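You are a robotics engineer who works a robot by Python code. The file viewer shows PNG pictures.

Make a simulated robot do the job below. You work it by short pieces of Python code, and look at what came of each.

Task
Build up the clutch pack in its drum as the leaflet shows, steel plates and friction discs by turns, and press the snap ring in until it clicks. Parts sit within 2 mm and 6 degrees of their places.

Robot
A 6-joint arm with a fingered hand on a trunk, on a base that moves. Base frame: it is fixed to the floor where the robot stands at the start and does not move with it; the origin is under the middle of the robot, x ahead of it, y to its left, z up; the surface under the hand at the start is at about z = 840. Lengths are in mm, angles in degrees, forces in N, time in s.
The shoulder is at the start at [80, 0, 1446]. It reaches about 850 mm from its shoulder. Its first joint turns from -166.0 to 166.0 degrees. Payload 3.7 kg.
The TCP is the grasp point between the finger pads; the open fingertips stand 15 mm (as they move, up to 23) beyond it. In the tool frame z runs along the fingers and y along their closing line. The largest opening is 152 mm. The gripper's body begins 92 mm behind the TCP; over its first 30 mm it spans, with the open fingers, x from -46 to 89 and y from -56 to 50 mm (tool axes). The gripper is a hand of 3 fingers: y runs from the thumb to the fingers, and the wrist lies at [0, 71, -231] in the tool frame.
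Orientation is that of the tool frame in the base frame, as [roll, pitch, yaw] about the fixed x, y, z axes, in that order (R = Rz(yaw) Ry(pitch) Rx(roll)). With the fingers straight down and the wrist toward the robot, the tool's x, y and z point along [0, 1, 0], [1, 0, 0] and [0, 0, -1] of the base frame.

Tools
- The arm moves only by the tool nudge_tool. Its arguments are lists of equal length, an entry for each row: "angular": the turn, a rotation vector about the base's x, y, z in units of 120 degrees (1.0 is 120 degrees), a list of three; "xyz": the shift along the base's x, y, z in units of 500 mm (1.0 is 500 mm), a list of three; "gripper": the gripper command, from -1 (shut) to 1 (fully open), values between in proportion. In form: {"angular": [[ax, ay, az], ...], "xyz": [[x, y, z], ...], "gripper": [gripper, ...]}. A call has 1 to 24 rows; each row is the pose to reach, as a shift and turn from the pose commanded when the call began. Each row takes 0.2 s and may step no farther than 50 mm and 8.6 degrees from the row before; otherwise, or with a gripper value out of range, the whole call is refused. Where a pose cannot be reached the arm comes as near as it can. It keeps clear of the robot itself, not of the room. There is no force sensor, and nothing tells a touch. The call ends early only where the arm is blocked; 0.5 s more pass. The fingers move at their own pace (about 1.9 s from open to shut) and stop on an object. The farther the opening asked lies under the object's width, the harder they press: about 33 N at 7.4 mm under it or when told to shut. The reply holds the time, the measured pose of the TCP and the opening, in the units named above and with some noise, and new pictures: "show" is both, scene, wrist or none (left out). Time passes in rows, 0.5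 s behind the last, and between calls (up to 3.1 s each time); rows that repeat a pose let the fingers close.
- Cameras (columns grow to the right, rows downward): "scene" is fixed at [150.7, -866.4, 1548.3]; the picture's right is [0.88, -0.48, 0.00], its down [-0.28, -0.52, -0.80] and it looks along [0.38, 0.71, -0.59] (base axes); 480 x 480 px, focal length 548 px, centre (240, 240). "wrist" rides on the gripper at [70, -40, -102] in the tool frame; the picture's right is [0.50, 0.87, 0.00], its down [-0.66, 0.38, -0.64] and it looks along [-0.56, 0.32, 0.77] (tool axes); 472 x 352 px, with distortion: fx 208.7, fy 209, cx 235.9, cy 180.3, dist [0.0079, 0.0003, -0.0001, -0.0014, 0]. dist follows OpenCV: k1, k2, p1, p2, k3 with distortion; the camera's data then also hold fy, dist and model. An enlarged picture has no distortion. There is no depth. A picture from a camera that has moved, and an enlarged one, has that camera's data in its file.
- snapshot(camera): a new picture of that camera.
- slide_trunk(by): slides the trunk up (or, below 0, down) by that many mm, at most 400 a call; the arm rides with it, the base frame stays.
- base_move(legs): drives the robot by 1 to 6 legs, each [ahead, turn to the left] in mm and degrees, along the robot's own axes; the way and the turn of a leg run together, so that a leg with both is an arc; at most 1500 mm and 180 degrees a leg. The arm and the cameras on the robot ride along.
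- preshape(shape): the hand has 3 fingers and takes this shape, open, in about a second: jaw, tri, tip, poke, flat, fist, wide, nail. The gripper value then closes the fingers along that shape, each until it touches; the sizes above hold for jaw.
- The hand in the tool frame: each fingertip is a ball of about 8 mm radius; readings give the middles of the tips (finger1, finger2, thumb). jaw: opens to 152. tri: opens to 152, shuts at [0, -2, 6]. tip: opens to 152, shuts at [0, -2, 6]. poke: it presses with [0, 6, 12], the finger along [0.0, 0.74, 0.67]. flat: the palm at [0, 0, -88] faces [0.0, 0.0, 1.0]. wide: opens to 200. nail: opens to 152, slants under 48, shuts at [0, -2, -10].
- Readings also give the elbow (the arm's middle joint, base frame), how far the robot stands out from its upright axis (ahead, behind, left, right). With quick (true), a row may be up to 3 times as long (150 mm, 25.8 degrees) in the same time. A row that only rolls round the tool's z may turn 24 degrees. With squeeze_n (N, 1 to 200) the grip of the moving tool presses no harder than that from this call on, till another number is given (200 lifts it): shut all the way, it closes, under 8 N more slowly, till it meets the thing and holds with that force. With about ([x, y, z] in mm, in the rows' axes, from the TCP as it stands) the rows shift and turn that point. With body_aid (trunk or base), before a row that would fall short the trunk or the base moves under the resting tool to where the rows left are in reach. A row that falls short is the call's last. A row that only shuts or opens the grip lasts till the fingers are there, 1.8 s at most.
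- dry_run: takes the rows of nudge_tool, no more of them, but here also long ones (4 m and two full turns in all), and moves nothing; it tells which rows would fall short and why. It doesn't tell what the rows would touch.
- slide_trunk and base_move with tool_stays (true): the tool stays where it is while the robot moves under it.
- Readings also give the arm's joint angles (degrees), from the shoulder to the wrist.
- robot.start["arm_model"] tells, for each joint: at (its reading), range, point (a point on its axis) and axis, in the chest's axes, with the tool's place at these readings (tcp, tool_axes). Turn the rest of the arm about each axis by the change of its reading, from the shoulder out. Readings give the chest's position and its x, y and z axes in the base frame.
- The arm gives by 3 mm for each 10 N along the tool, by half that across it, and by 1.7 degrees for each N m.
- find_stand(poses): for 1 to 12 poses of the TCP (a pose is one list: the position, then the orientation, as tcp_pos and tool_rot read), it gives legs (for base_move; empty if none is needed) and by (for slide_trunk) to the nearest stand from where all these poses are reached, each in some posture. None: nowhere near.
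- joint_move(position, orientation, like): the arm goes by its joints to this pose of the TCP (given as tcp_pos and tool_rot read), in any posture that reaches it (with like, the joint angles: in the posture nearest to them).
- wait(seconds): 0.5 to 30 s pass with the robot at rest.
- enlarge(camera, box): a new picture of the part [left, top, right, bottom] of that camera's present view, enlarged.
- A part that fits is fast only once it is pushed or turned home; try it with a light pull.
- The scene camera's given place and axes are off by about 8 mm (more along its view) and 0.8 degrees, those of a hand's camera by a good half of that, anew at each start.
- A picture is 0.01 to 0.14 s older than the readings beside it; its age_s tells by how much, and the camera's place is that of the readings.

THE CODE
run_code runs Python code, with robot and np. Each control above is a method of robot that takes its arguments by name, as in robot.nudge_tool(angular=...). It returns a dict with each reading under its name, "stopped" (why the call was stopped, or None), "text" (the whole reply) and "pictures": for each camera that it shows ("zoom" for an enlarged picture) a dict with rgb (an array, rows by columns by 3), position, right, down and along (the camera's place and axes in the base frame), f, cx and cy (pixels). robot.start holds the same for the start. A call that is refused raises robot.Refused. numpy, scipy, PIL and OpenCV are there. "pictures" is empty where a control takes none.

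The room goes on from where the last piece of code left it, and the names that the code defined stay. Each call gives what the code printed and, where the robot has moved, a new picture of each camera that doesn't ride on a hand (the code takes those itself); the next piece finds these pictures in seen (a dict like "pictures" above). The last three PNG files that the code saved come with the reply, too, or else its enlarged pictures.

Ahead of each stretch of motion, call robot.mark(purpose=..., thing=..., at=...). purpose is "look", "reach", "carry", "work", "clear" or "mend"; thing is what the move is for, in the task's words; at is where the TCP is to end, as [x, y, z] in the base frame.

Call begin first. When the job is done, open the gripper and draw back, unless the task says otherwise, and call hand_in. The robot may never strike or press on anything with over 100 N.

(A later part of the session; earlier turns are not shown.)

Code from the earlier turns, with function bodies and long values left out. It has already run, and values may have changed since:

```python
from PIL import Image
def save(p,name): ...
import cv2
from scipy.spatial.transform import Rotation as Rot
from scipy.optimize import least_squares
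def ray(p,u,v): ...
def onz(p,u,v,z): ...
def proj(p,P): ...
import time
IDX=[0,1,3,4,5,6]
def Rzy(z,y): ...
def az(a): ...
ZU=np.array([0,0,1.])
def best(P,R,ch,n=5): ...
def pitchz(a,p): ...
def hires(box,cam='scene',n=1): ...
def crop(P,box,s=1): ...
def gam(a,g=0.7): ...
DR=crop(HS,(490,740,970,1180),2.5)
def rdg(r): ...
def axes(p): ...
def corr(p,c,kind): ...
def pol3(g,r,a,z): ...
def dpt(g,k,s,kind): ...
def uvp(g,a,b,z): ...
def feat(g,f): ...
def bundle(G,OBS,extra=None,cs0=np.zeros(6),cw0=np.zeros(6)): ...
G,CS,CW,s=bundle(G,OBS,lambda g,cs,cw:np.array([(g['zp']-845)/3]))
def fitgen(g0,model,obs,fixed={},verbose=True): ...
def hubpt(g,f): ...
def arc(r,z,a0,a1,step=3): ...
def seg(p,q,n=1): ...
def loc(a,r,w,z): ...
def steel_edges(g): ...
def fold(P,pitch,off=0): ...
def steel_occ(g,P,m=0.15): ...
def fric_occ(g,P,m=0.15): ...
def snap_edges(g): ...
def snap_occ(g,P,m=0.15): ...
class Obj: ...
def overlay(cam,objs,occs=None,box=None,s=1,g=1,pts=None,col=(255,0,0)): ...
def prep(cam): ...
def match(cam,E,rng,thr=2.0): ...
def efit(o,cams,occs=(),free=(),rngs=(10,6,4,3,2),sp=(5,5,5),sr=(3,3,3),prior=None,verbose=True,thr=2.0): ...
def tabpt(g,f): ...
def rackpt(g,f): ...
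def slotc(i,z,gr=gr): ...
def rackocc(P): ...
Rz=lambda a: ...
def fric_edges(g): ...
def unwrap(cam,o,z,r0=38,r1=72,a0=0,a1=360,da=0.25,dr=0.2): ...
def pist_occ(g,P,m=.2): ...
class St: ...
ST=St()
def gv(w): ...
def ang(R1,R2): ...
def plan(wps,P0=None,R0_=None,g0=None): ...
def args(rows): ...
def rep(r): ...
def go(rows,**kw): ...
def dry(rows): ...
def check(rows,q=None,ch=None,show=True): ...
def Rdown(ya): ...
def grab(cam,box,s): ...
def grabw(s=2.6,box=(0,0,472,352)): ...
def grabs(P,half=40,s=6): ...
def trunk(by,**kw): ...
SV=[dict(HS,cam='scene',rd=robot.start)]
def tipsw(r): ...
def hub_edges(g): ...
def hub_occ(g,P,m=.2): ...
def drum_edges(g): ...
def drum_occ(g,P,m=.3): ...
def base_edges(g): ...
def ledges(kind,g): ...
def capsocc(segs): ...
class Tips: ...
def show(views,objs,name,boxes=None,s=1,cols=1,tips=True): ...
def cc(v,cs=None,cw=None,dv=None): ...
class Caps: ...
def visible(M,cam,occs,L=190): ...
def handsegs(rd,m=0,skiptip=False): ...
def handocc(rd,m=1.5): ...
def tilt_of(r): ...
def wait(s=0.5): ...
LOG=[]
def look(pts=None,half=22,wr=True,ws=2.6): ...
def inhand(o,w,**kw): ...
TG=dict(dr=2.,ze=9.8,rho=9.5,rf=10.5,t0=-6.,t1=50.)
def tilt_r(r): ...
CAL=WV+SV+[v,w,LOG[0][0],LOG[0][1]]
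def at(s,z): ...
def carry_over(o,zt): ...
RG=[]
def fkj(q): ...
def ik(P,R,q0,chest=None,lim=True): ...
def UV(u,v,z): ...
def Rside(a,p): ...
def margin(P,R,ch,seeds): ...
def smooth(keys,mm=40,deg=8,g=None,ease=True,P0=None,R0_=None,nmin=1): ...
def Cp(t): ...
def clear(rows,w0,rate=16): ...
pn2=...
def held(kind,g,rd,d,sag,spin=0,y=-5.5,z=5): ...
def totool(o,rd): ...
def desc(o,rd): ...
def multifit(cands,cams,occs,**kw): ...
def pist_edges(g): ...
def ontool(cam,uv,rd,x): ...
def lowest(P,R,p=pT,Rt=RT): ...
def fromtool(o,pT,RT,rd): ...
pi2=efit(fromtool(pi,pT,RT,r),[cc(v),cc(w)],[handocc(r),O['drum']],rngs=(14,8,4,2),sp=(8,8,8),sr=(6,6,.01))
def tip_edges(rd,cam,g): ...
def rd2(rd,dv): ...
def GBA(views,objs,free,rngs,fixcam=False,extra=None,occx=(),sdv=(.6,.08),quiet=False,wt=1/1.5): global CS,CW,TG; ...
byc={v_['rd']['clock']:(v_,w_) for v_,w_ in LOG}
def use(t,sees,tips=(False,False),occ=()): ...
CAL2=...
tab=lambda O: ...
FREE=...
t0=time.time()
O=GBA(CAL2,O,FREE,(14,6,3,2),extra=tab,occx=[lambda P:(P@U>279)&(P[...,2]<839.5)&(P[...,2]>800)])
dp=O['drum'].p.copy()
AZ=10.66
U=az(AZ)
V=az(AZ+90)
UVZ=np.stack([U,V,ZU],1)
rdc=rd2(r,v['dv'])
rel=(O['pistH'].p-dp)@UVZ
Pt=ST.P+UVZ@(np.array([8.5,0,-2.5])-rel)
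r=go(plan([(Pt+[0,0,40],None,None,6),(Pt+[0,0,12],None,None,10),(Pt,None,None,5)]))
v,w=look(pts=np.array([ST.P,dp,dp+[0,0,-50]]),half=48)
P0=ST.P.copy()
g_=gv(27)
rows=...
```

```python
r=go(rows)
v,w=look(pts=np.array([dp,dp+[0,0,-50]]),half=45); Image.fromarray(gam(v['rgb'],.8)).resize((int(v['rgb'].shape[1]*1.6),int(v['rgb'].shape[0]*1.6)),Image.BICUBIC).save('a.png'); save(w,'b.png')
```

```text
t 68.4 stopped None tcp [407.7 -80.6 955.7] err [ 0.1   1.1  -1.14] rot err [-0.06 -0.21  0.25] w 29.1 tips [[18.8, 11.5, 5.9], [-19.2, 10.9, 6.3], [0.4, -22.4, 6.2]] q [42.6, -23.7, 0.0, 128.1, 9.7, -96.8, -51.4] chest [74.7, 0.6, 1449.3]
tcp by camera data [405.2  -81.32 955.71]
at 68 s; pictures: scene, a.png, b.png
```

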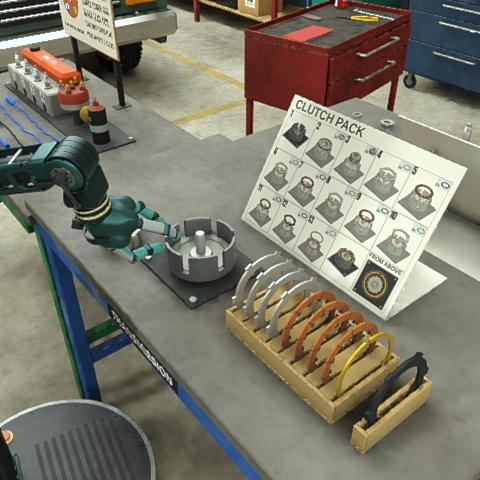

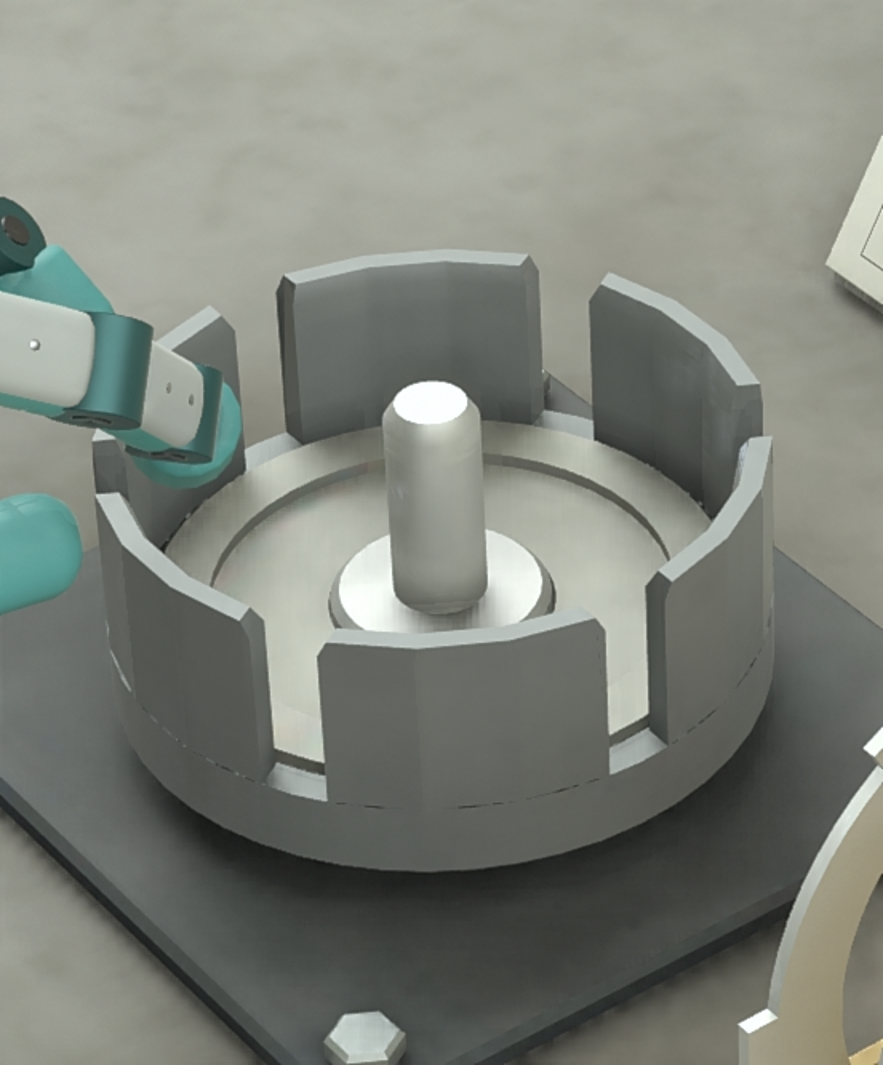

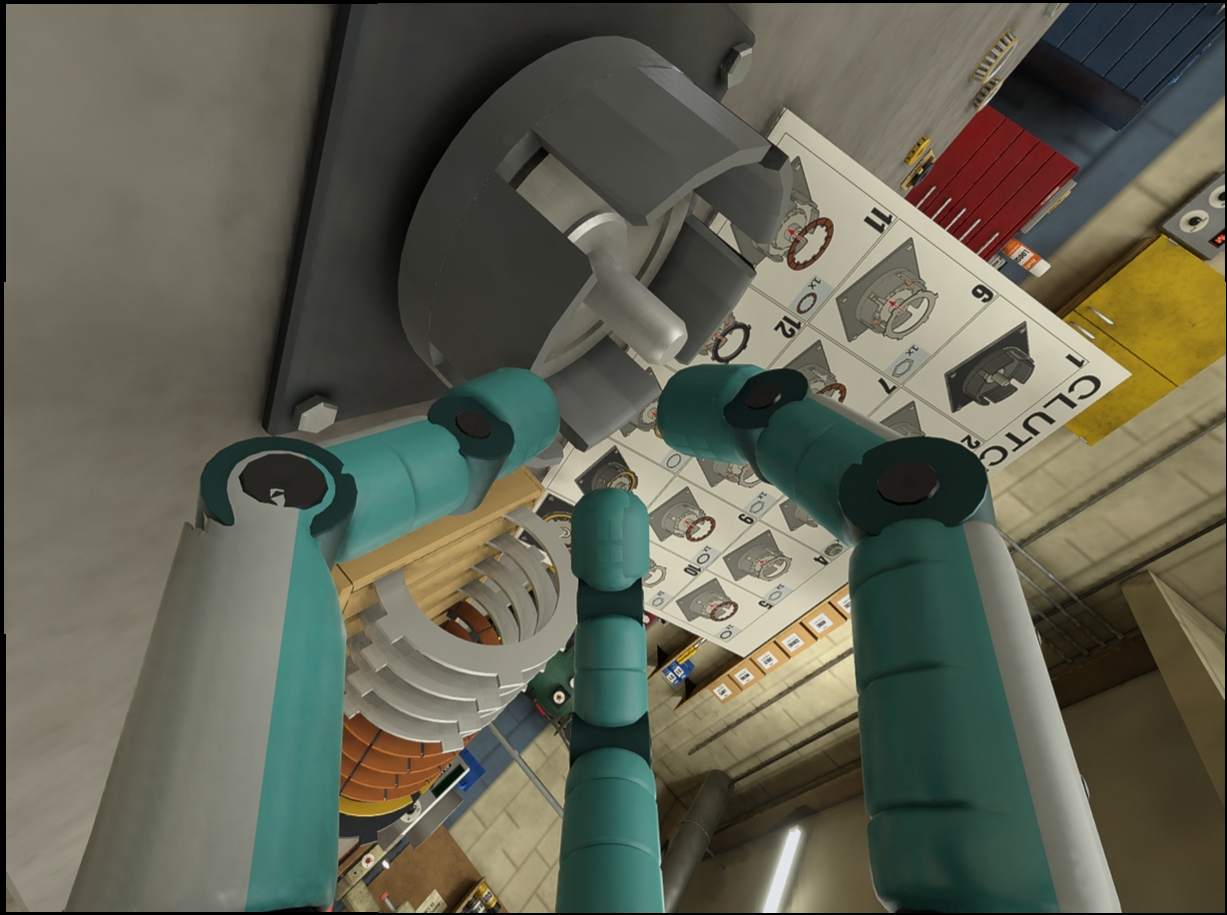

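```python
q=O['pist'].copy(); q.p=dp+[0,0,-41]; q.R=np.eye(3); O['pistD']=q
v['see']=['pistD','drum']; w['see']=['pistD','drum']
O=GBA([v,w],O,dict(pistD=['x','y','z','rx','ry']),(8,4,2),fixcam=True,sdv=(1,.1))
print((O['pistD'].p-dp)@UVZ,np.degrees(O['pistD'].R[:2,2]))
show([v],[O['pistD'],O['drum']],'a.png',s=1.6,tips=False)
# empty drum: floor circle and boss top, from the earlier pictures
def oncyl(cam,uv,r_,far=True):
    o,d=ray(cam,*uv); o=o-dp; a=d[:2]@d[:2]; b=o[:2]@d[:2]; c=o[:2]@o[:2]-r_*r_; t=(-b+(1 if far else -1)*np.sqrt(b*b-a*c))/a; return (o+d*t)[2]
DRc=corr(DR,CS,0); print('floor',[round(oncyl(DRc,uv,63),1) for uv in[(400,402),(300,443),(760,392),(900,432),(230,492)]],'slot bottom',oncyl(DRc,(373,359),63.2))
for z in(-42,-41,-40): print(z,[round(np.linalg.norm((onz(DRc,*uv,dp[2]+z)-dp)[:2]),1) for uv in[(430,578),(748,572),(670,493),(500,505),(470,646),(705,640)]])
```

```text
[(0, 'pistD', 143, 0.15), (0, 'drum', 258, 0.15), (1, 'pistD', 88, 0.12), (1, 'drum', 194, 0.16)]
pistD [489.51 -66.42 877.31] yaw -0.00 sd [0.12 0.16 0.11]
dv {68.4: [-0.81, -0.89, 0.44, 0.03, 0.02, 0.0]}
[  0.07  -0.2  -38.91] [0.03 0.06]
floor [np.float64(-48.8), np.float64(-48.8), np.float64(-50.4), np.float64(-49.2), np.float64(-49.5)] slot bottom -40.20909275125484
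-42 [np.float64(22.7), np.float64(22.1), np.float64(26.5), np.float64(25.9), np.float64(18.1), np.float64(17.8)]
-41 [np.float64(22.3), np.float64(21.8), np.float64(25.3), np.float64(24.7), np.float64(18.6), np.float64(18.5)]
-40 [np.float64(21.9), np.float64(21.6), np.float64(24.1), np.float64(23.6), np.float64(19.3), np.float64(19.2)]
at 68 s; pictures: a.png
```

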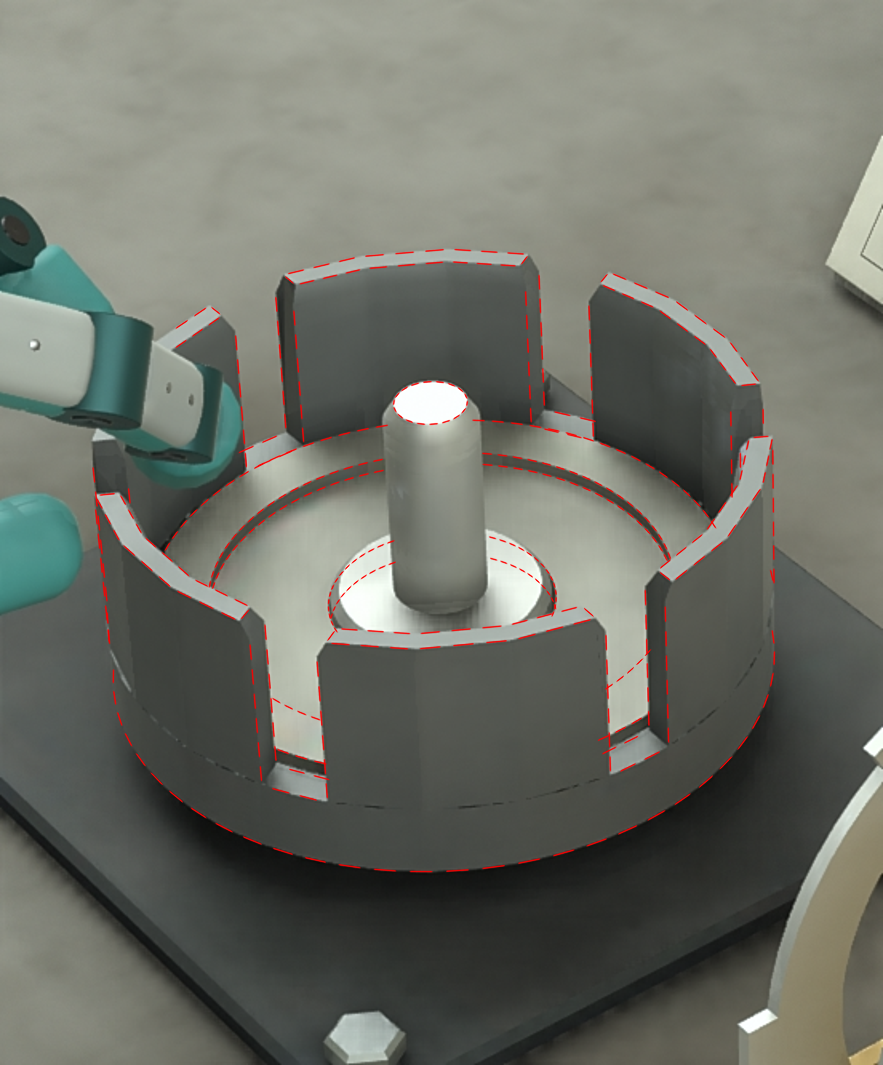

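```python
def polar_strip(cam,r_,a0,a1,z0=-58,z1=-32):
    a,z=np.meshgrid(np.radians(np.arange(a0,a1,.15)),np.arange(z1,z0,-.1)); P=np.stack([dp[0]+r_*np.cos(a),dp[1]+r_*np.sin(a),dp[2]+z],-1)
    uv=proj(cam,P.reshape(-1,3)).reshape(*a.shape,2).astype(np.float32)-.5; im=cv2.remap(cam['rgb'],uv[...,0],uv[...,1],cv2.INTER_CUBIC).astype(float)
    lo,hi=np.percentile(im,[1,90]); im=(np.clip((im-lo)/(hi-lo),0,1)**.7*255).astype(np.uint8)
    for zz_ in range(z0+2,z1,2):
        y=int((z1-zz_)/.1); im[y,:25]=(255,255,0); im[y,-15:]=(255,255,0); cv2.putText(im,str(zz_),(28,y+4),0,.35,(255,255,0),1)
    return im
v64,w64=byc[64.2]
Image.fromarray(np.vstack([polar_strip(cc(SV[0]),63.2,0,140),polar_strip(cc(w64),63.2,-130,10),polar_strip(cc(w64),23,80,220),polar_strip(cc(v64),63.2,0,140)])).save('a.png')
```

```text
at 68 s; pictures: a.png
```

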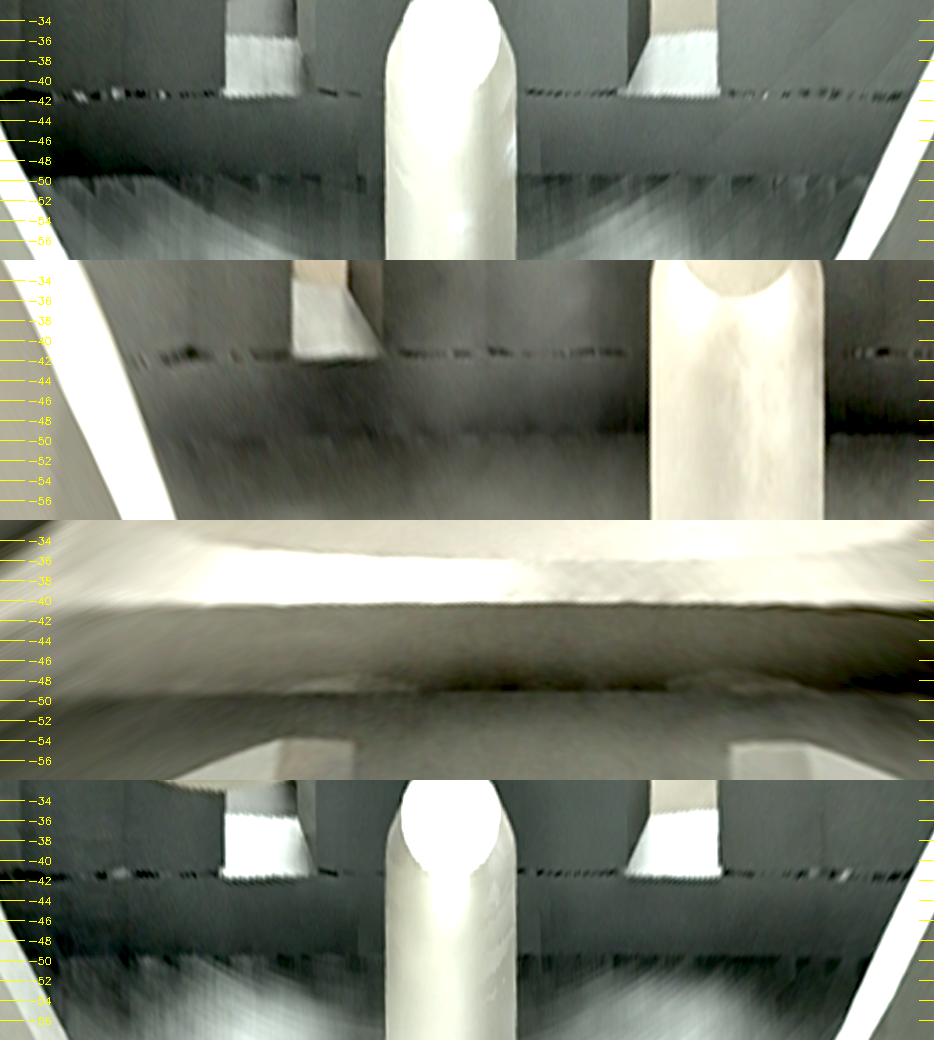

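```python
CAL3=CAL2+[v,w]
tab=lambda O: np.array([(O[n].p[2]-O['pist'].p[2])/0.05 for n in('pist2','pist3','pistE')])
FREE=dict(pist='xyz',pist2='xyz',pist3='xyz',pistE='xyz',hub=['x','y','z','yaw','Rt','w','h','hb','Rtt','Rr'],drum=['x','y','z','yaw','Ro','Ri','Rit','D','Db','zs'],pistH=['x','y','z','rx','ry'],pistD='xyz')
for x in byc[54.9]: x['see']=['pistE'] if x['cam']=='scene' else []
byc[54.9][1]['tips']=False
O=GBA(CAL3,O,FREE,(3,2),extra=tab,occx=[lambda P:(P@U>279)&(P[...,2]<839.5)&(P[...,2]>800)])
print(O['hub'].g,O['drum'].g)
dp=O['drum'].p.copy()
c=cc(byc[54.9][1]); print('table top from side view',[round(float((lambda o,d:(o+d*(279.7-o@U)/(d@U))[2])(*ray(c,*uv))),1) for uv in[(850,12),(760,168),(545,478),(420,660)]])
pE=O['pistE'].p
def strip2(cam,c_,r_,a0,a1,z0,z1):
    a,z=np.meshgrid(np.radians(np.arange(a0,a1,.1)),np.arange(z1,z0,-.05)); P=np.stack([c_[0]+r_*np.cos(a),c_[1]+r_*np.sin(a),z],-1)
    uv=proj(cam,P.reshape(-1,3)).reshape(*a.shape,2).astype(np.float32)-.5; im=cv2.remap(cam['rgb'],uv[...,0],uv[...,1],cv2.INTER_CUBIC); im=gam(im,.6)
    for zz_ in range(z0+1,z1): y=int((z1-zz_)/.05); im[y,:25]=(255,255,0); im[y,-15:]=(255,255,0); cv2.putText(im,str(zz_),(28,y+4),0,.35,(255,255,0),1)
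    return im
Image.fromarray(strip2(c,pE,61.8,110,210,834,854)).save('a.png')
```

```text
CS [  8.21   4.5  -11.44   0.25  -0.73  -0.39] +- [1.15 0.65 0.78 0.03 0.05 0.04]
CW [ 0.96 -5.82  1.71 -0.68 -0.07  0.23] +- [0.28 0.35 0.34 0.04 0.06 0.05]
TG {'dr': 2.67, 'ze': 8.47, 'rho': 9.83, 'rf': 10.67, 't0': -6.32, 't1': 38.04}
[(0, 'pist', 57, 0.37), (0, 'hub', 59, 0.21), (0, 'drum', 161, 0.13), (0, None, 12, 0.16), (1, 'pist', 386, 0.21), (1, 'hub', 226, 0.21), (1, 'drum', 12, 0.2), (1, None, 12, 0.17), (2, 'pist', 376, 0.16), (2, 'hub', 42, 0.19), (2, None, 12, 0.17), (3, 'pist', 190, 0.21), (3, 'hub', 233, 0.11), (3, 'drum', 267, 0.1), (3, None, 54, 0.25), (4, None, 54, 0.21), (5, 'pist', 333, 0.19), (5, None, 54, 0.17), (6, 'pist3', 287, 0.22), (6, None, 46, 0.21), (7, 'pist3', 344, 0.16), (7, None, 12, 0.16), (8, 'pist2', 278, 0.22), (9, 'pist2', 372, 0.18), (10, 'hub', 187, 0.1), (10, None, 43, 0.26), (11, 'hub', 216, 0.17), (12, 'pistE', 339, 0.23), (12, None, 35, 0.22), (14, 'pistH', 209, 0.31), (14, 'drum', 238, 0.14), (15, 'pistH', 87, 0.27), (15, 'drum', 204, 0.24), (16, 'pistD', 142, 0.15), (16, 'drum', 260, 0.15), (17, 'pistD', 90, 0.11), (17, 'drum', 193, 0.15)]
pist [650.86 255.65 850.27] yaw 0.00 sd [0.28 0.27 0.46]
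pist2 [670.66 265.29 850.27] yaw 0.00 sd [0.29 0.3  0.46]
pist3 [676.07 317.44 850.27] yaw 0.00 sd [0.32 0.31 0.46]
pistE [271.44 224.87 850.27] yaw 0.00 sd [0.29 0.46 0.46]
hub [372.7  100.17 840.26] yaw -137.18 sd [0.26 0.3  0.46]
drum [489.23 -66.24 917.06] yaw 40.63 sd [0.31 0.26 0.45]
pistH [496.48 -62.69 963.19] yaw 10.69 sd [0.34 0.28 0.47]
pistD [489.41 -66.3  878.06] yaw -0.00 sd [0.33 0.3  0.46]
dv {0.0: [0.9, -0.2, -0.3, -0.0, -0.03, -0.01], 3.9: [0.28, 0.43, -0.45, 0.04, -0.01, -0.01], 6.1: [0.8, 0.34, 0.05, -0.0, 0.01, -0.0], 20.8: [-0.12, -0.08, 0.53, 0.03, -0.03, -0.0], 27.0: [-0.42, -0.15, -0.3, -0.01, -0.01, 0.01], 41.8: [-0.65, -0.37, -0.69, 0.01, -0.01, 0.02], 54.9: [0.01, 0.19, 0.31, 0.0, 0.0, 0.0], 64.2: [-0.35, 0.57, 0.37, 0.02, -0.06, -0.03], 68.4: [-0.5, -0.6, 0.48, 0.01, -0.01, 0.0]}
{'Rt': np.float64(45.23042399257061), 'w': np.float64(6.5812252155292255), 'hc': np.float64(26.12397891186498), 'Rtt': np.float64(43.111178619744706), 'wt': np.float64(3.55390651698718), 'h': np.float64(29.954698137777598), 'Rr': np.float64(40.97987043424853), 'hb': np.float64(49.94158944765898), 'Rh': np.float64(10.303244095339593), 'Rb': np.float64(17.89483019031309)} {'Ro': np.float64(70.05244519419563), 'Ri': np.float64(63.37170429119339), 'Rit': np.float64(65.25811776171108), 'a': np.float64(6.003808387534406), 'ai': np.float64(6.761849765636913), 'at': np.float64(7.740103993078017), 'ati': np.float64(8.235567887274627), 'D': np.float64(41.00015840617467), 'c': np.float64(3.8404574053330407), 'Db': np.float64(57.07710663693517), 'rs': np.float64(7.616032032899936), 'zs': np.float64(9.085421837052136)}
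table top from side view [837.0, 839.7, 838.8, 837.8]
at 68 s; pictures: a.png
```

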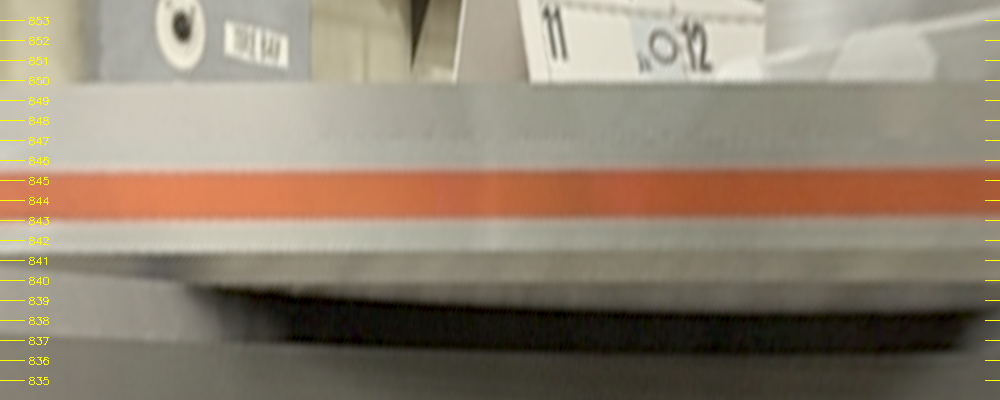

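```python
hp=O['hub'].p.copy(); AZ=10.63; U=az(AZ); V=az(AZ+90); UVZ=np.stack([U,V,ZU],1)
for ya in[100,115,130,145,-80,-100,-120]:
    Rg=Rdown(ya)
    a=smooth([(np.array([420,-10,985]),Rside(10+(ya-10)*.4,62)),(hp+[8,-8,95],Rg),(hp+[0,0,49],Rg)]); o=check(a,show=False)
    b=smooth([(hp+[0,0,100],Rg),(hp+[40,-50,148],Rg),(dp+[0,0,68],Rdown(ya-2.2)),(dp+[0,0,10],Rdown(ya-2.2))],P0=a[-1][0],R0_=Rg); o2=check(b,o[-1,:6],show=False)
    oo=np.vstack([o,o2]); print(ya,len(a),'err %.1f'%oo[:,6].max(),oo[:,:6].min(0).round(),oo[:,:6].max(0).round())
```

```text
100 16 err 88.3 [ -40.  -22.  102.  -49. -115. -115.] [ 39.   8. 132.   8. -99. -51.]
115 17 err 76.3 [ -41.  -22.  106.  -46. -115. -126.] [ 40.   5. 132.   8. -90. -52.]
130 19 err 63.9 [ -42.  -22.  109.  -43. -115. -139.] [ 40.   2. 131.   8. -81. -52.]
145 21 err 59.1 [ -41.  -22.  111.  -39. -115. -153.] [ 41.   0. 132.   8. -74. -53.]
-80 16 err 126.0 [  -7.  -23.   92.    2. -115.  -42.] [ 37.  15. 136.  49. -99. 105.]
-100 18 err 110.1 [  -8.  -24.   98.    3. -115.  -43.] [ 37.  11. 135.  46. -86. 118.]
-120 20 err 97.8 [ -12.  -24.  103.    3. -115.  -43.] [ 38.   7. 135.  41. -72. 135.]
at 68 s; pictures: none, as the robot has not moved
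```

```python
def chestT():
    return np.array(ST.last['chest position']),np.array(ST.last['chest axes']).T
def IK(P,R,q0,ch=None):
    c,A=ch or chestT(); return ik(A.T@(np.array(P,float)-c),A.T@R,q0,np.zeros(3))
def FK(q,ch=None):
    c,A=ch or chestT(); p,r=fkj(q)[:2]; return A@p+c,A@r
def qnow(): return IK(ST.P,ST.R,np.array(ST.last['joint angles'])[IDX])[0]
def jpath(q0,q1,bump=None,n=6,ch=None):
    """key poses along a straight line in joint space, lifted by bump (mm) in the middle"""
    K=[]
    for s in np.linspace(0,1,n+1)[1:]:
        P,R=FK(q0+(q1-q0)*s,ch); K.append((P+(np.array(bump)*np.sin(np.pi*s) if bump is not None else 0),R))
    return K
def handpts(P,R,wd):
    r_=wd/2+8; rd=dict(tcp_pos=P,tool_rot=Rot.from_matrix(R).as_euler('xyz',degrees=True),fingertips=[[.866*r_,.5*r_,6.5],[-.866*r_,.5*r_,6.5],[0,-r_,6.5]])
    X=[];Rr=[]
    for a,b,r_ in handsegs(rd)+[(R@[40,-23,-115]+P,R@[72,-41,-106]+P,18)]:
        for c in np.linspace(a,b,max(2,int(np.linalg.norm(b-a)/8))): X.append(c); Rr.append(r_)
    return np.array(X),np.array(Rr)
INRACK=set(range(10)); HUBFREE=[True]
def dist(X):
    D={}; d=X-dp; D['drum']=np.hypot(np.maximum(np.hypot(d[:,0],d[:,1])-70,0),np.maximum(d[:,2],0)); D['shaft']=np.hypot(np.maximum(np.hypot(d[:,0],d[:,1])-18,0),np.maximum(d[:,2]-12,0))
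    D['table']=np.hypot(np.maximum(279-X@U,0),np.maximum(X[:,2]-846,0))
    if HUBFREE[0]: d=X-hp; D['hub']=np.minimum(np.hypot(np.maximum(np.hypot(d[:,0],d[:,1])-46,0),np.maximum(d[:,2]-30,0)),np.hypot(np.maximum(np.hypot(d[:,0],d[:,1])-18,0),np.maximum(d[:,2]-50,0)))
    c=(RG[0].p+RG[8].p)/2; d=(X-c)@UVZ; D['rack']=np.linalg.norm(np.maximum(np.stack([abs(d[:,0])-75,np.maximum(d[:,1]-131,-196-d[:,1]),X[:,2]-885],1),0),axis=1)
    for i in INRACK:
        d=(X-RG[i].p)@RG[i].R; rr=np.hypot(d[:,0],d[:,1]); D['ring%d'%i]=np.hypot(np.maximum(np.maximum(rr-(68.5 if i<4 or i==9 else 62),42-rr),0),np.maximum(abs(d[:,2])-(3 if i==9 else 1.5),0))
    u=X@U; vv=X@V; D['leaflet']=np.hypot(np.maximum((632+(X[:,2]-840)*.35-u)*.94,0),np.maximum(np.maximum(vv+85,X[:,2]-1130),0))
    return D
def clearance(rows,w0=None,pts=None,skip=(),show=True):
    wd=ST.last['gripper_width'] if w0 is None else w0; best_={}
    for k,(P,R,g) in enumerate(rows):
        wd+=np.clip((g+1)*76-wd,-16,16); X,Rr=handpts(P,R,max(wd,6))
        if pts is not None: X=np.vstack([X,pts@R.T+P]); Rr=np.r_[Rr,np.zeros(len(pts))]
        for n,d in dist(X).items():
            m=float((d-Rr).min())
            if n not in skip and m<best_.get(n,(1e9,))[0]: best_[n]=(round(m),k)
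    out={n:b for n,b in best_.items() if b[0]<30}
    if show: print('clearance',out)
    return out
def dry(rows):
    t=robot.dry_run(**args(rows[:24]))['text'].split('\n')[0]; print('dry:',t); return t.startswith('every')
q0=qnow()
for ya in[100,115,130,145,160,-80,-100,-120,-140]:
    Rg=Rdown(ya); s=np.sign(ya); res=[IK(P,Rg,np.array([-15,0,110,-30*s,-80,-100*s])) for P in(hp+[0,0,49],hp+[0,0,100],hp+[20,-30,146],dp+[0,0,68],dp+[0,0,10])]
    print(ya,[(round(e),q.round().astype(int).tolist()) for q,e in res])
```

```text
100 [(10, [-39, -5, 106, -39, -115, -74]), (58, [-40, -4, 116, -44, -115, -82]), (72, [-33, -1, 124, -50, -115, -98]), (0, [-1, 7, 113, -42, -107, -117]), (0, [-1, 5, 103, -40, -98, -108])]
115 [(0, [-41, -8, 109, -41, -108, -85]), (9, [-41, -7, 119, -44, -115, -93]), (21, [-33, -5, 127, -47, -115, -107]), (0, [1, 5, 116, -36, -99, -128]), (0, [1, 2, 106, -35, -89, -121])]
130 [(0, [-42, -11, 112, -41, -99, -95]), (0, [-42, -10, 122, -42, -107, -103]), (0, [-33, -8, 130, -43, -110, -117]), (0, [2, 2, 119, -28, -92, -141]), (0, [2, -1, 109, -29, -80, -135])]
145 [(0, [-41, -14, 114, -39, -89, -107]), (0, [-41, -13, 124, -39, -98, -114]), (0, [-31, -11, 133, -37, -101, -128]), (0, [5, 0, 121, -19, -86, -155]), (0, [5, -3, 111, -19, -74, -151])]
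160 [(0, [-39, -17, 116, -34, -78, -120]), (0, [-39, -16, 127, -34, -88, -126]), (0, [-29, -14, 135, -29, -92, -140]), (0, [9, -1, 123, -7, -82, -171]), (0, [9, -4, 113, -8, -69, -169])]
-80 [(0, [-7, -11, 111, 41, -99, 95]), (0, [-7, -10, 121, 42, -108, 102]), (29, [0, -4, 127, 47, -115, 106]), (86, [22, 16, 102, 47, -115, 85]), (34, [22, 13, 92, 40, -115, 75])]
-100 [(0, [-8, -15, 115, 38, -86, 110]), (0, [-8, -14, 125, 38, -95, 117]), (0, [0, -8, 131, 42, -108, 119]), (23, [23, 12, 107, 46, -115, 100]), (0, [23, 9, 97, 42, -111, 91])]
-120 [(0, [-12, -19, 118, 30, -72, 129]), (0, [-12, -18, 128, 29, -82, 135]), (0, [-2, -12, 134, 33, -96, 134]), (0, [23, 8, 112, 42, -108, 115]), (0, [23, 5, 102, 40, -99, 106])]
-140 [(0, [-18, -21, 119, 16, -61, 155]), (0, [-18, -20, 130, 14, -72, 158]), (0, [-7, -15, 137, 20, -86, 153]), (0, [22, 4, 117, 35, -98, 130]), (0, [22, 1, 107, 35, -87, 123])]
at 68 s; pictures: none, as the robot has not moved
```

```python
Rg=Rdown(130); Ph=hp+[0,0,88]; q1=IK(Ph,Rg,np.array([-42,-10,122,-42,-107,-103]))[0]
rows=smooth(jpath(q0,q1,bump=[0,0,25]),g=gv(72)); o=check(rows); clearance(rows); ok=dry(rows); print([tuple(P.round()) for P,R,g in rows][::3])
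```

```text
rows 17 max err 0.0 min [ -42.  -23.  119.  -42. -107. -101.] max [ 40. -11. 129.   8. -98. -52.] end [ -42.  -11.  119.  -42. -105. -101.] max step 5.8
clearance {'drum': (18, 0)}
dry: every row is in reach
[(np.float64(408.0), np.float64(-74.0), np.float64(956.0)), (np.float64(409.0), np.float64(-31.0), np.float64(952.0)), (np.float64(403.0), np.float64(6.0), np.float64(948.0)), (np.float64(394.0), np.float64(37.0), np.float64(942.0)), (np.float64(385.0), np.float64(66.0), np.float64(934.0)), (np.float64(374.0), np.float64(95.0), np.float64(929.0))]
at 68 s; pictures: scene
```

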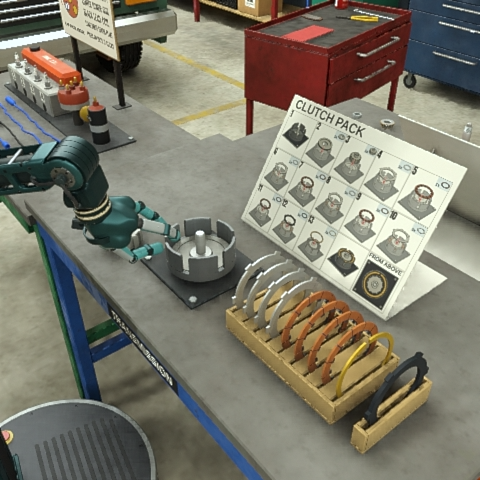

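```python
Pg=hp+[0,0,48.5]
robot.mark(purpose='reach',thing='hub',at=Pg.tolist())
rows=smooth(jpath(q0,q1,bump=[0,0,25])+[(Pg+[0,0,14],Rg),(Pg,Rg)],g=gv(64),mm=25); clearance(rows); r=go(rows)
r=go([(ST.P,ST.R,-1.)]*3)
v,w=look(pts=np.array([hp,hp+[0,0,70]]),half=35)
O['hubH']=O['hub'].copy(); v['see']=w['see']=['hubH']
O=GBA([v,w],O,dict(hubH=['x','y','z','yaw','rx','ry']),(10,5,2),fixcam=True,sdv=(.8,.1)); rdc=rd2(r,v['dv']); pT,RT=totool(O['hubH'],rdc); print(pT,RT[:,2])
show([v],[O['hubH']],'a.png',s=1.5); show([w],[O['hubH']],'b.png')
```

```text
clearance {'drum': (18, 0), 'table': (26, 18), 'hub': (2, 18)}
t 72.6 stopped None tcp [370.9 101.1 888.5] err [-1.8   0.93 -0.26] rot err [0.02 0.28 0.2 ] w 64.3 tips [[35.3, 19.7, 6.1], [-34.7, 19.6, 5.7], [0.3, -40.3, 6.4]] q [-42.0, -11.3, 0.0, 111.6, -40.4, -99.1, -95.5] chest [75.0, 0.4, 1449.3]
t 74.6 stopped None tcp [371.2 100.5 889.1] err [-1.5   0.33  0.34] rot err [0.09 0.21 0.2 ] w 32.7 tips [[18.9, 9.8, 5.3], [-21.4, 11.7, 5.6], [0.0, -24.9, 5.5]] q [-41.9, -11.5, 0.0, 111.7, -40.4, -98.9, -95.4] chest [75.2, 0.5, 1449.3]
tcp by camera data [371.18  99.69 889.62]
[(0, 'hubH', 164, 0.11), (1, 'hubH', 126, 0.15)]
hubH [372.99 100.58 840.04] yaw -137.83 sd [0.17 0.61 0.43]
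dv {74.6: [-0.22, -0.56, -0.88, 0.0, -0.0, 0.01]}
[-2.03 -0.97 48.18] [ 0.  0. -1.]
at 75 s; pictures: scene, a.png, b.png
```

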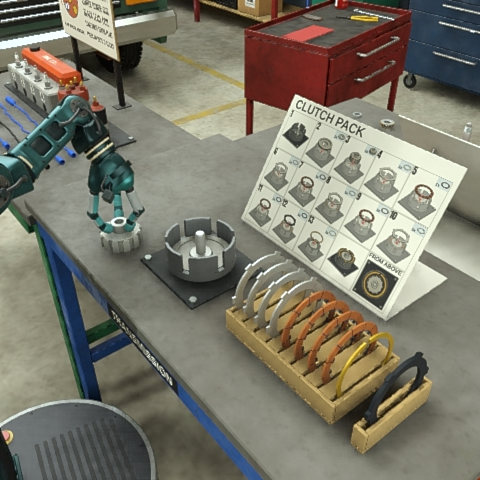

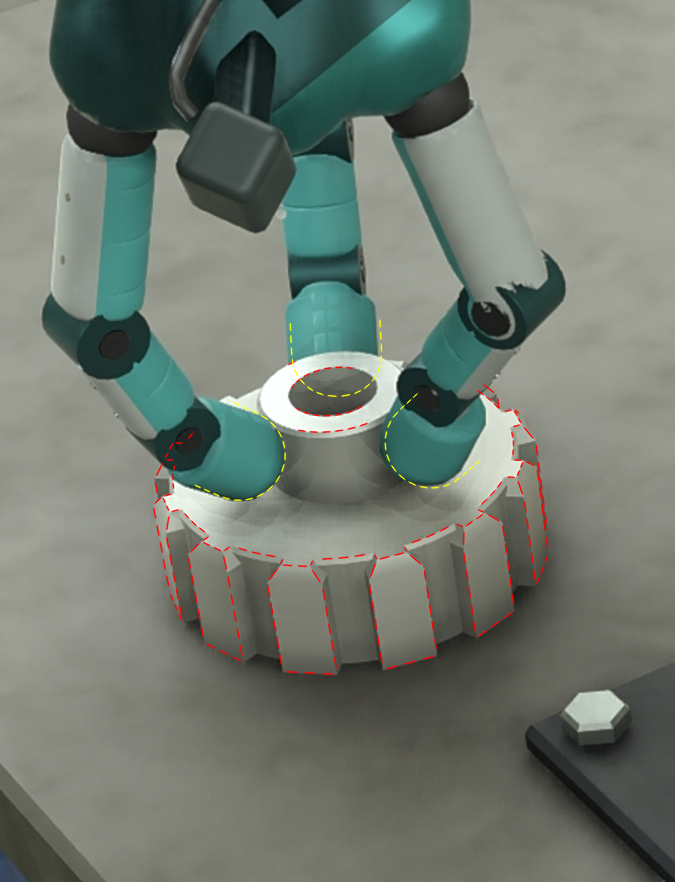

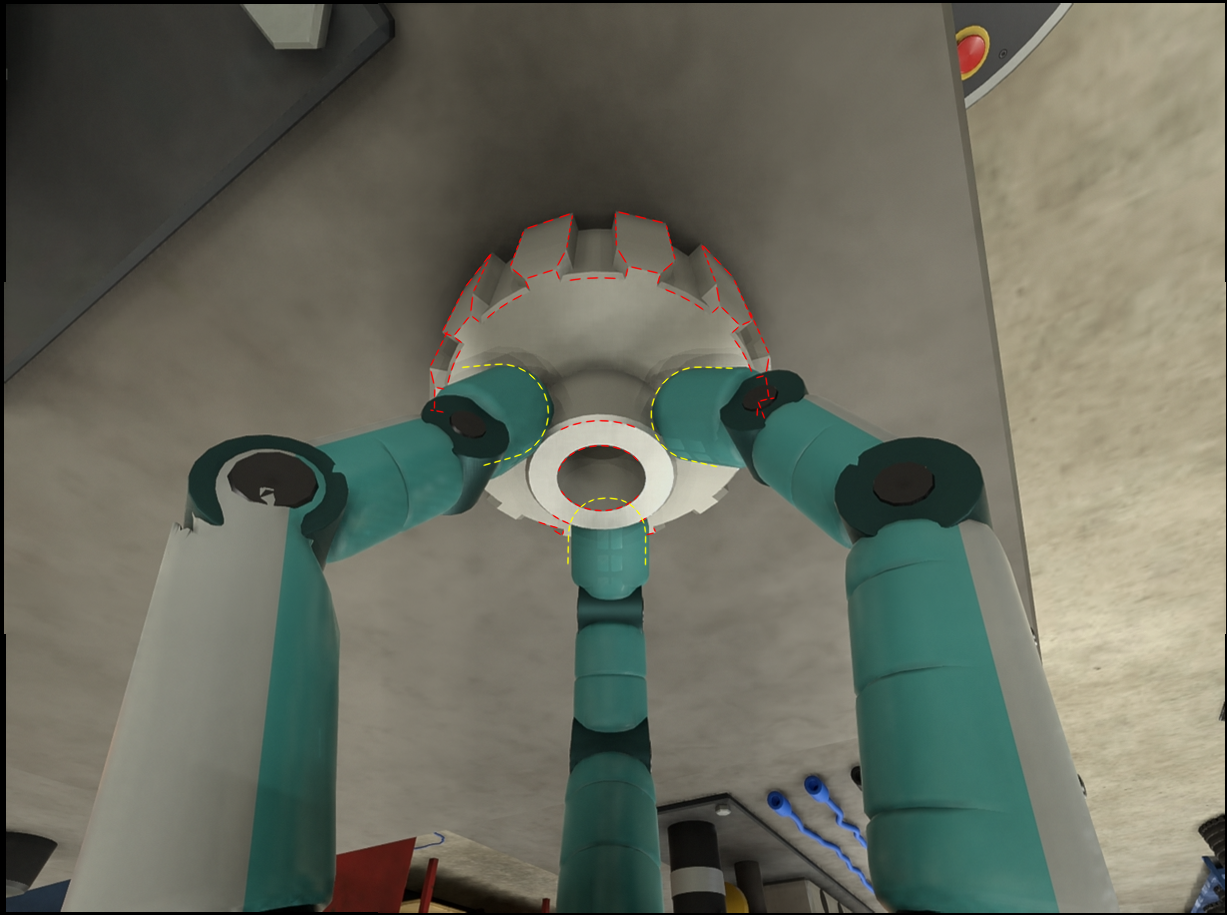

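```python
hyaw=np.degrees(np.arctan2(O['hubH'].R[1,0],O['hubH'].R[0,0])); dy=(40.63-hyaw+15)%30-15; print(dy)
Rd=Rdown(130+dy); HUBFREE[0]=False
Pd=dp+[0,0,-38]-Rd@pT
robot.mark(purpose='carry',thing='hub',at=Pd.tolist())
P0=ST.P.copy()
rows=plan([(P0+[0,0,14],None,None,5)])+smooth([(P0+[4,-6,50],Rg),(P0+[38,-55,94],Rg),(Pd+[0,0,55],Rd)],P0=P0+[0,0,14],mm=24); check(rows); dry(rows)
r=go(rows)
v,w=look(pts=np.array([dp+[0,0,-30],dp+[0,0,80]]),half=42)
def refit(name,pT,RT,v,w,others=('drum',),occ=(),rngs=(12,6,3,2),free=('x','y','z','yaw','rx','ry')):
    global O
    O[name]=fromtool(O[name],pT,RT,v['rd'])
    for x in(v,w): x['see']=[name]+list(others); x['occ']=list(occ)
    O=GBA([v,w],O,{name:list(free)},rngs,fixcam=True,sdv=(1.,.1)); rdc=rd2(v['rd'],v['dv'])
    print('true tcp - cmd',rdc['tcp_pos']-ST.P,'part - drum (u,v,z)',(O[name].p-dp)@UVZ)
    return rdc
rdc=refit('hubH',pT,RT,v,w); print(totool(O['hubH'],rdc)[0],np.degrees(O['hubH'].R[:2,2]))
show([v],[O['hubH'],O['drum']],'a.png',s=1.2,tips=False); show([w],[O['hubH'],O['drum']],'b.png',tips=False)
```

```text
-1.5407258428635657
rows 15 max err 0.0 min [ -42.  -11.  112.  -42. -107. -139.] max [  2.   2. 129. -29. -92. -96.] end [   2.    2.  119.  -29.  -92. -139.] max step 5.5
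dry: every row is in reach
t 78.1 stopped None tcp [486.2 -67.3 981.4] err [-0.84 -0.57 -0.84] rot err [0.22 0.05 0.34] w 32.6 tips [[17.2, 10.0, 5.8], [-21.4, 11.7, 5.6], [0.4, -23.1, 5.4]] q [2.5, 1.6, 0.0, 119.3, -28.7, -91.8, -139.7] chest [75.5, 0.4, 1449.3]
tcp by camera data [486.41 -67.58 982.26]
[(0, 'hubH', 165, 0.13), (0, 'drum', 183, 0.13), (1, 'hubH', 112, 0.16), (1, 'drum', 151, 0.18)]
hubH [488.03 -66.42 933.53] yaw -140.03 sd [0.09 0.14 0.15]
dv {78.1: [0.27, 0.23, 0.32, 0.02, 0.01, -0.02]}
true tcp - cmd [-0.57 -0.33 -0.51] part - drum (u,v,z) [-1.22  0.04 16.47]
[-1.54 -0.66 48.19] [0.97 0.2 ]
at 78 s; pictures: scene, a.png, b.png
```

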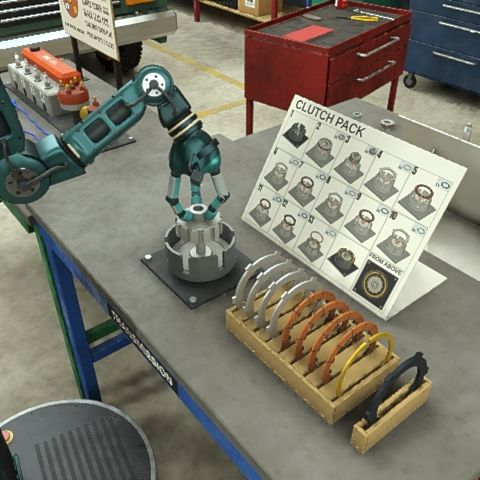

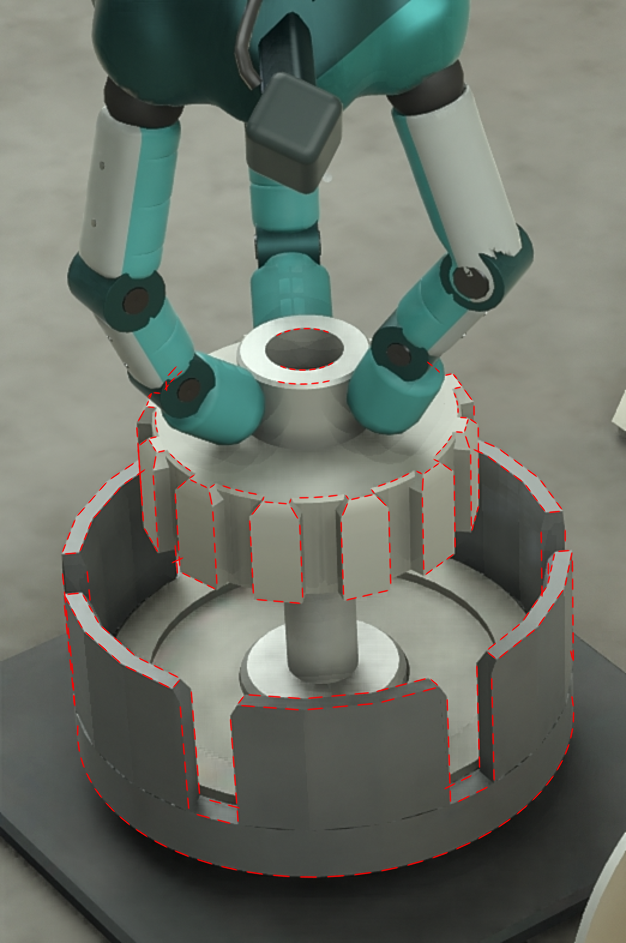

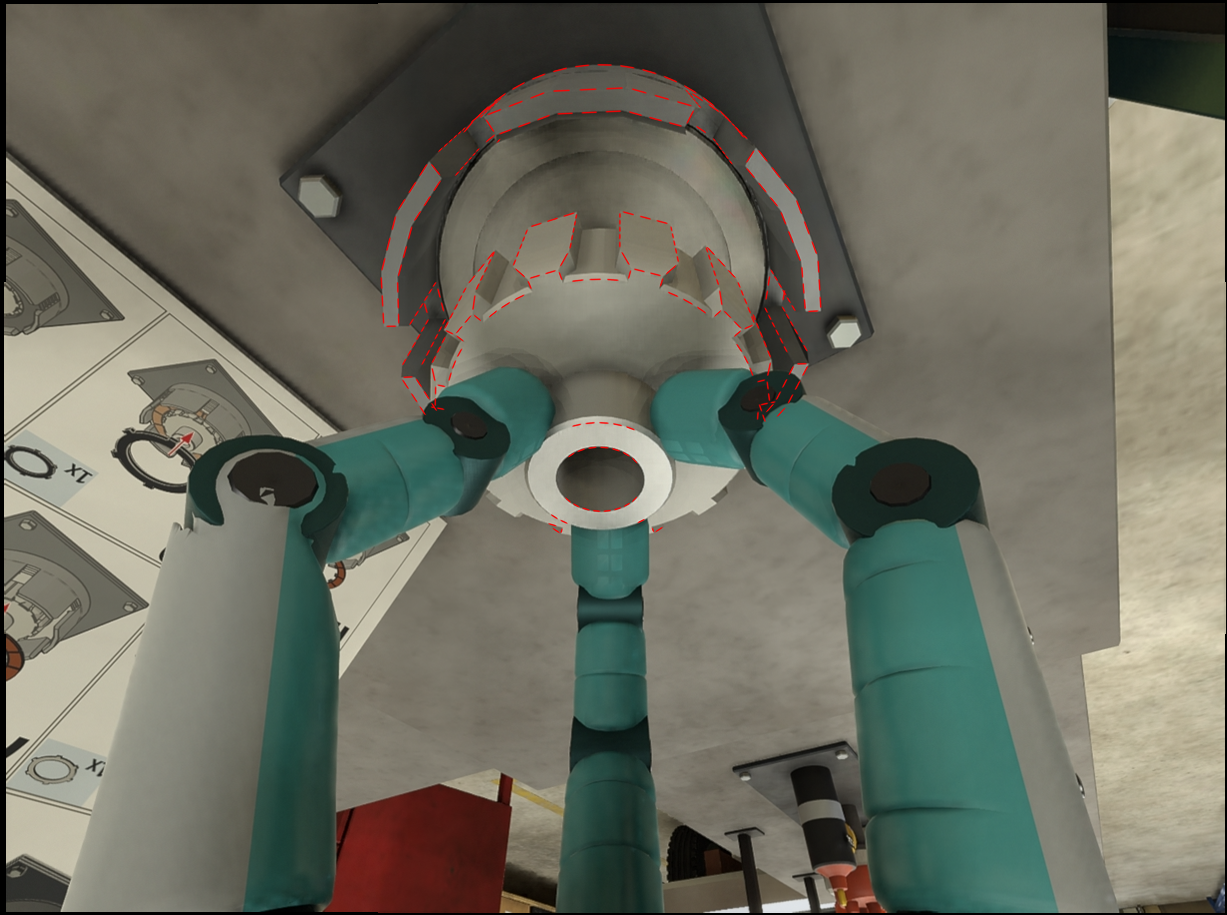

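```python
def move_part(o,p_new,R_new,rdc):
    """commanded pose that brings the held part from its measured pose to the new one"""
    D=R_new@o.R.T; Pt,Rt=rdg(rdc); P1=p_new+D@(Pt-o.p); return ST.P+(P1-Pt),D@ST.R
P1,R1=move_part(O['hubH'],dp+[0,0,13],Rz(40.63-180),rdc)
robot.mark(purpose='work',thing='hub',at=(P1+[0,0,-51]).tolist())
rows=plan([(P1,R1,None,2),(P1+[0,0,-14],None,None,5),(P1+[0,0,-46],None,None,11),(P1+[0,0,-53.5],None,None,4)]); r=go(rows)
pT,RT=totool(O['hubH'],rdc)
v,w=look(pts=np.array([dp+[0,0,-30],dp+[0,0,30]]),half=42)
rdc=refit('hubH',pT,RT,v,w); print(totool(O['hubH'],rdc)[0],np.degrees(O['hubH'].R[:2,2]))
show([v],[O['hubH'],O['drum']],'a.png',s=1.5,tips=False)
```

```text
t 80.6 stopped None tcp [486.7 -67.4 927.8] err [-0.74 -0.65  2.57] rot err [0.04 0.01 0.18] w 32.7 tips [[17.2, 10.0, 5.8], [-21.4, 11.7, 5.6], [0.4, -23.1, 5.4]] q [2.6, -1.8, 0.0, 110.4, -28.8, -79.9, -133.9] chest [75.0, 0.2, 1449.4]
tcp by camera data [486.62 -66.75 926.74]
[(0, 'hubH', 121, 0.1), (0, 'drum', 196, 0.11), (1, 'hubH', 117, 0.17), (1, 'drum', 189, 0.14)]
hubH [489.2  -66.24 879.19] yaw -139.58 sd [0.09 0.11 0.15]
dv {80.6: [0.11, 0.35, -0.81, 0.02, -0.01, -0.01]}
true tcp - cmd [-0.63 -0.3   1.76] part - drum (u,v,z) [ -0.04   0.01 -37.87]
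[-1.6  -0.55 47.83] [-0.07 -0.04]
at 81 s; pictures: scene, a.png
```

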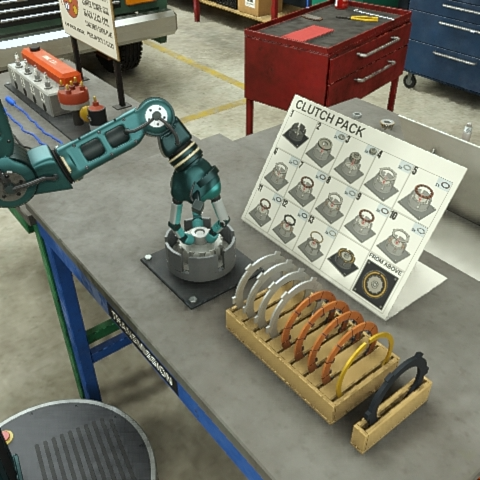

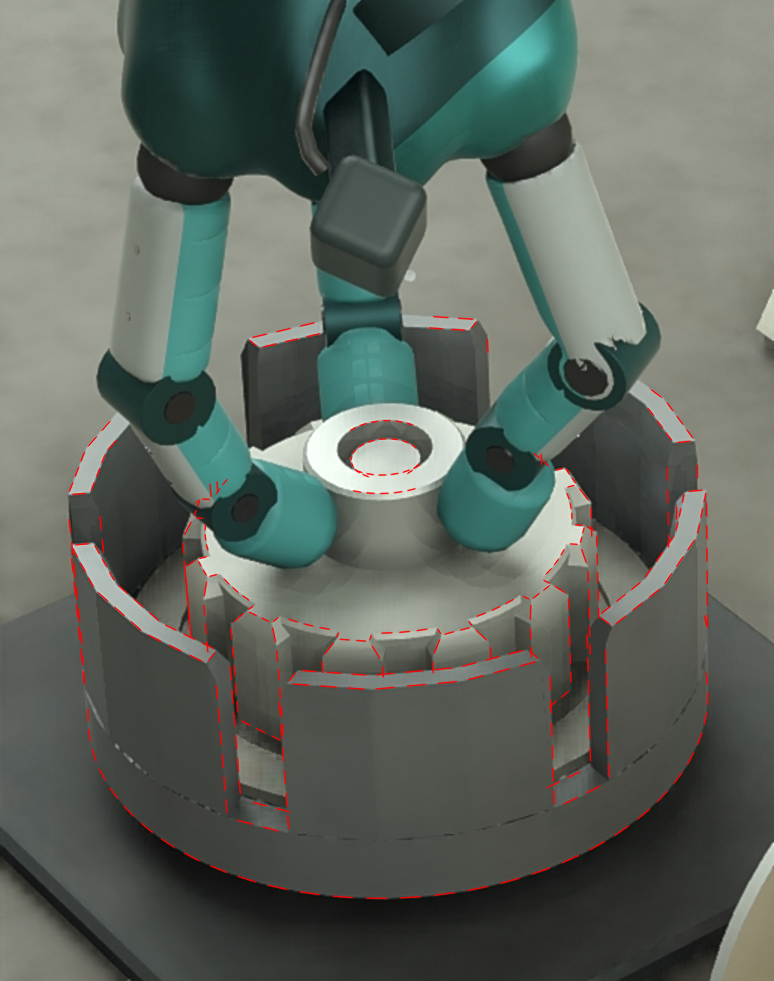

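```python
robot.mark(purpose='clear',thing='hub',at=(ST.P+[0,-20,75]).tolist())
P0=ST.P.copy()
r=go([(P0+[0,0,2],ST.R,gv(56)),(P0+[0,0,3],ST.R,gv(56)),(P0+[0,0,14],ST.R,gv(56)),(P0+[0,-4,36],ST.R,gv(56)),(P0+[2,-25,62],Rdown(123),gv(40)),(P0+[6,-55,78],Rdown(116),gv(24)),(P0+[8,-70,84],Rdown(112),gv(24))])
v,w=look(pts=np.vstack([dp+[0,0,-30],dp+[0,0,30]]),half=42)
O['hubD']=O['hubH'].copy(); v['see']=['hubD','drum']; w['see']=['hubD','drum']
O=GBA([v,w],O,dict(hubD=['x','y','z','yaw']),(6,3,2),fixcam=True,sdv=(1,.1)); show([v],[O['hubD'],O['drum']],'a.png',s=1.5,tips=False); save(w,'b.png')
SC=cc(SV[0])
for i in range(9,-1,-1):
    RG[i]=efit(RG[i],[SC],[r_ for j,r_ in enumerate(RG) if i<j<=i+3]+[rackocc],sp=(5,5,5),sr=(1,0.5,2),rngs=(6,3,2),verbose=False)
    o=RG[i]; print(i,o.inl,'uvz',o.p@UVZ,'rot',Rot.from_matrix(np.stack([U,ZU,-V],1).T@o.R).as_euler('xyz',degrees=True))
print(dp@UVZ)
```

```text
t 82.6 stopped None tcp [ 494.6 -136.9 1008.6] err [-0.84 -0.15 -0.63] rot err [0.19 0.08 0.4 ] w 24.5 tips [[13.6, 7.8, 5.2], [-15.0, 8.4, 5.9], [-0.6, -17.9, 5.3]] q [13.0, 8.9, 0.0, 116.5, -31.9, -98.2, -137.7] chest [74.9, 0.5, 1449.3]
tcp by camera data [ 494.04 -136.51 1008.74]
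[(0, 'hubD', 192, 0.15), (0, 'drum', 229, 0.13), (1, 'hubD', 123, 0.16), (1, 'drum', 149, 0.19)]
hubD [489.16 -66.35 879.26] yaw -139.59 sd [0.09 0.2  0.17]
dv {82.6: [0.19, -0.12, 0.63, 0.02, -0.02, -0.05]}
9 20 uvz [ 474.22 -634.95  908.65] rot [ 0.35 -0.46 -0.54]
8 43 uvz [ 475.62 -573.46  908.64] rot [-1.13 -1.07 97.35]
7 49 uvz [ 473.65 -545.48  908.72] rot [ 0.48 -0.12  6.6 ]
6 55 uvz [ 476.49 -514.17  905.64] rot [-0.55 -0.34  7.59]
5 54 uvz [ 474.46 -485.31  907.9 ] rot [-0.08 -0.05  6.94]
4 59 uvz [ 474.62 -455.47  907.91] rot [ 0.56 -0.18  6.72]
3 71 uvz [ 474.87 -426.25  912.04] rot [2.17 0.18 1.42]
2 73 uvz [ 474.31 -397.03  912.55] rot [2.01 0.39 1.32]
1 83 uvz [ 473.88 -367.84  912.93] rot [1.73 0.6  0.76]
0 83 uvz [ 473.41 -339.81  914.08] rot [1.16 0.31 0.25]
[ 468.62 -155.35  917.06]
at 83 s; pictures: scene, a.png, b.png
```

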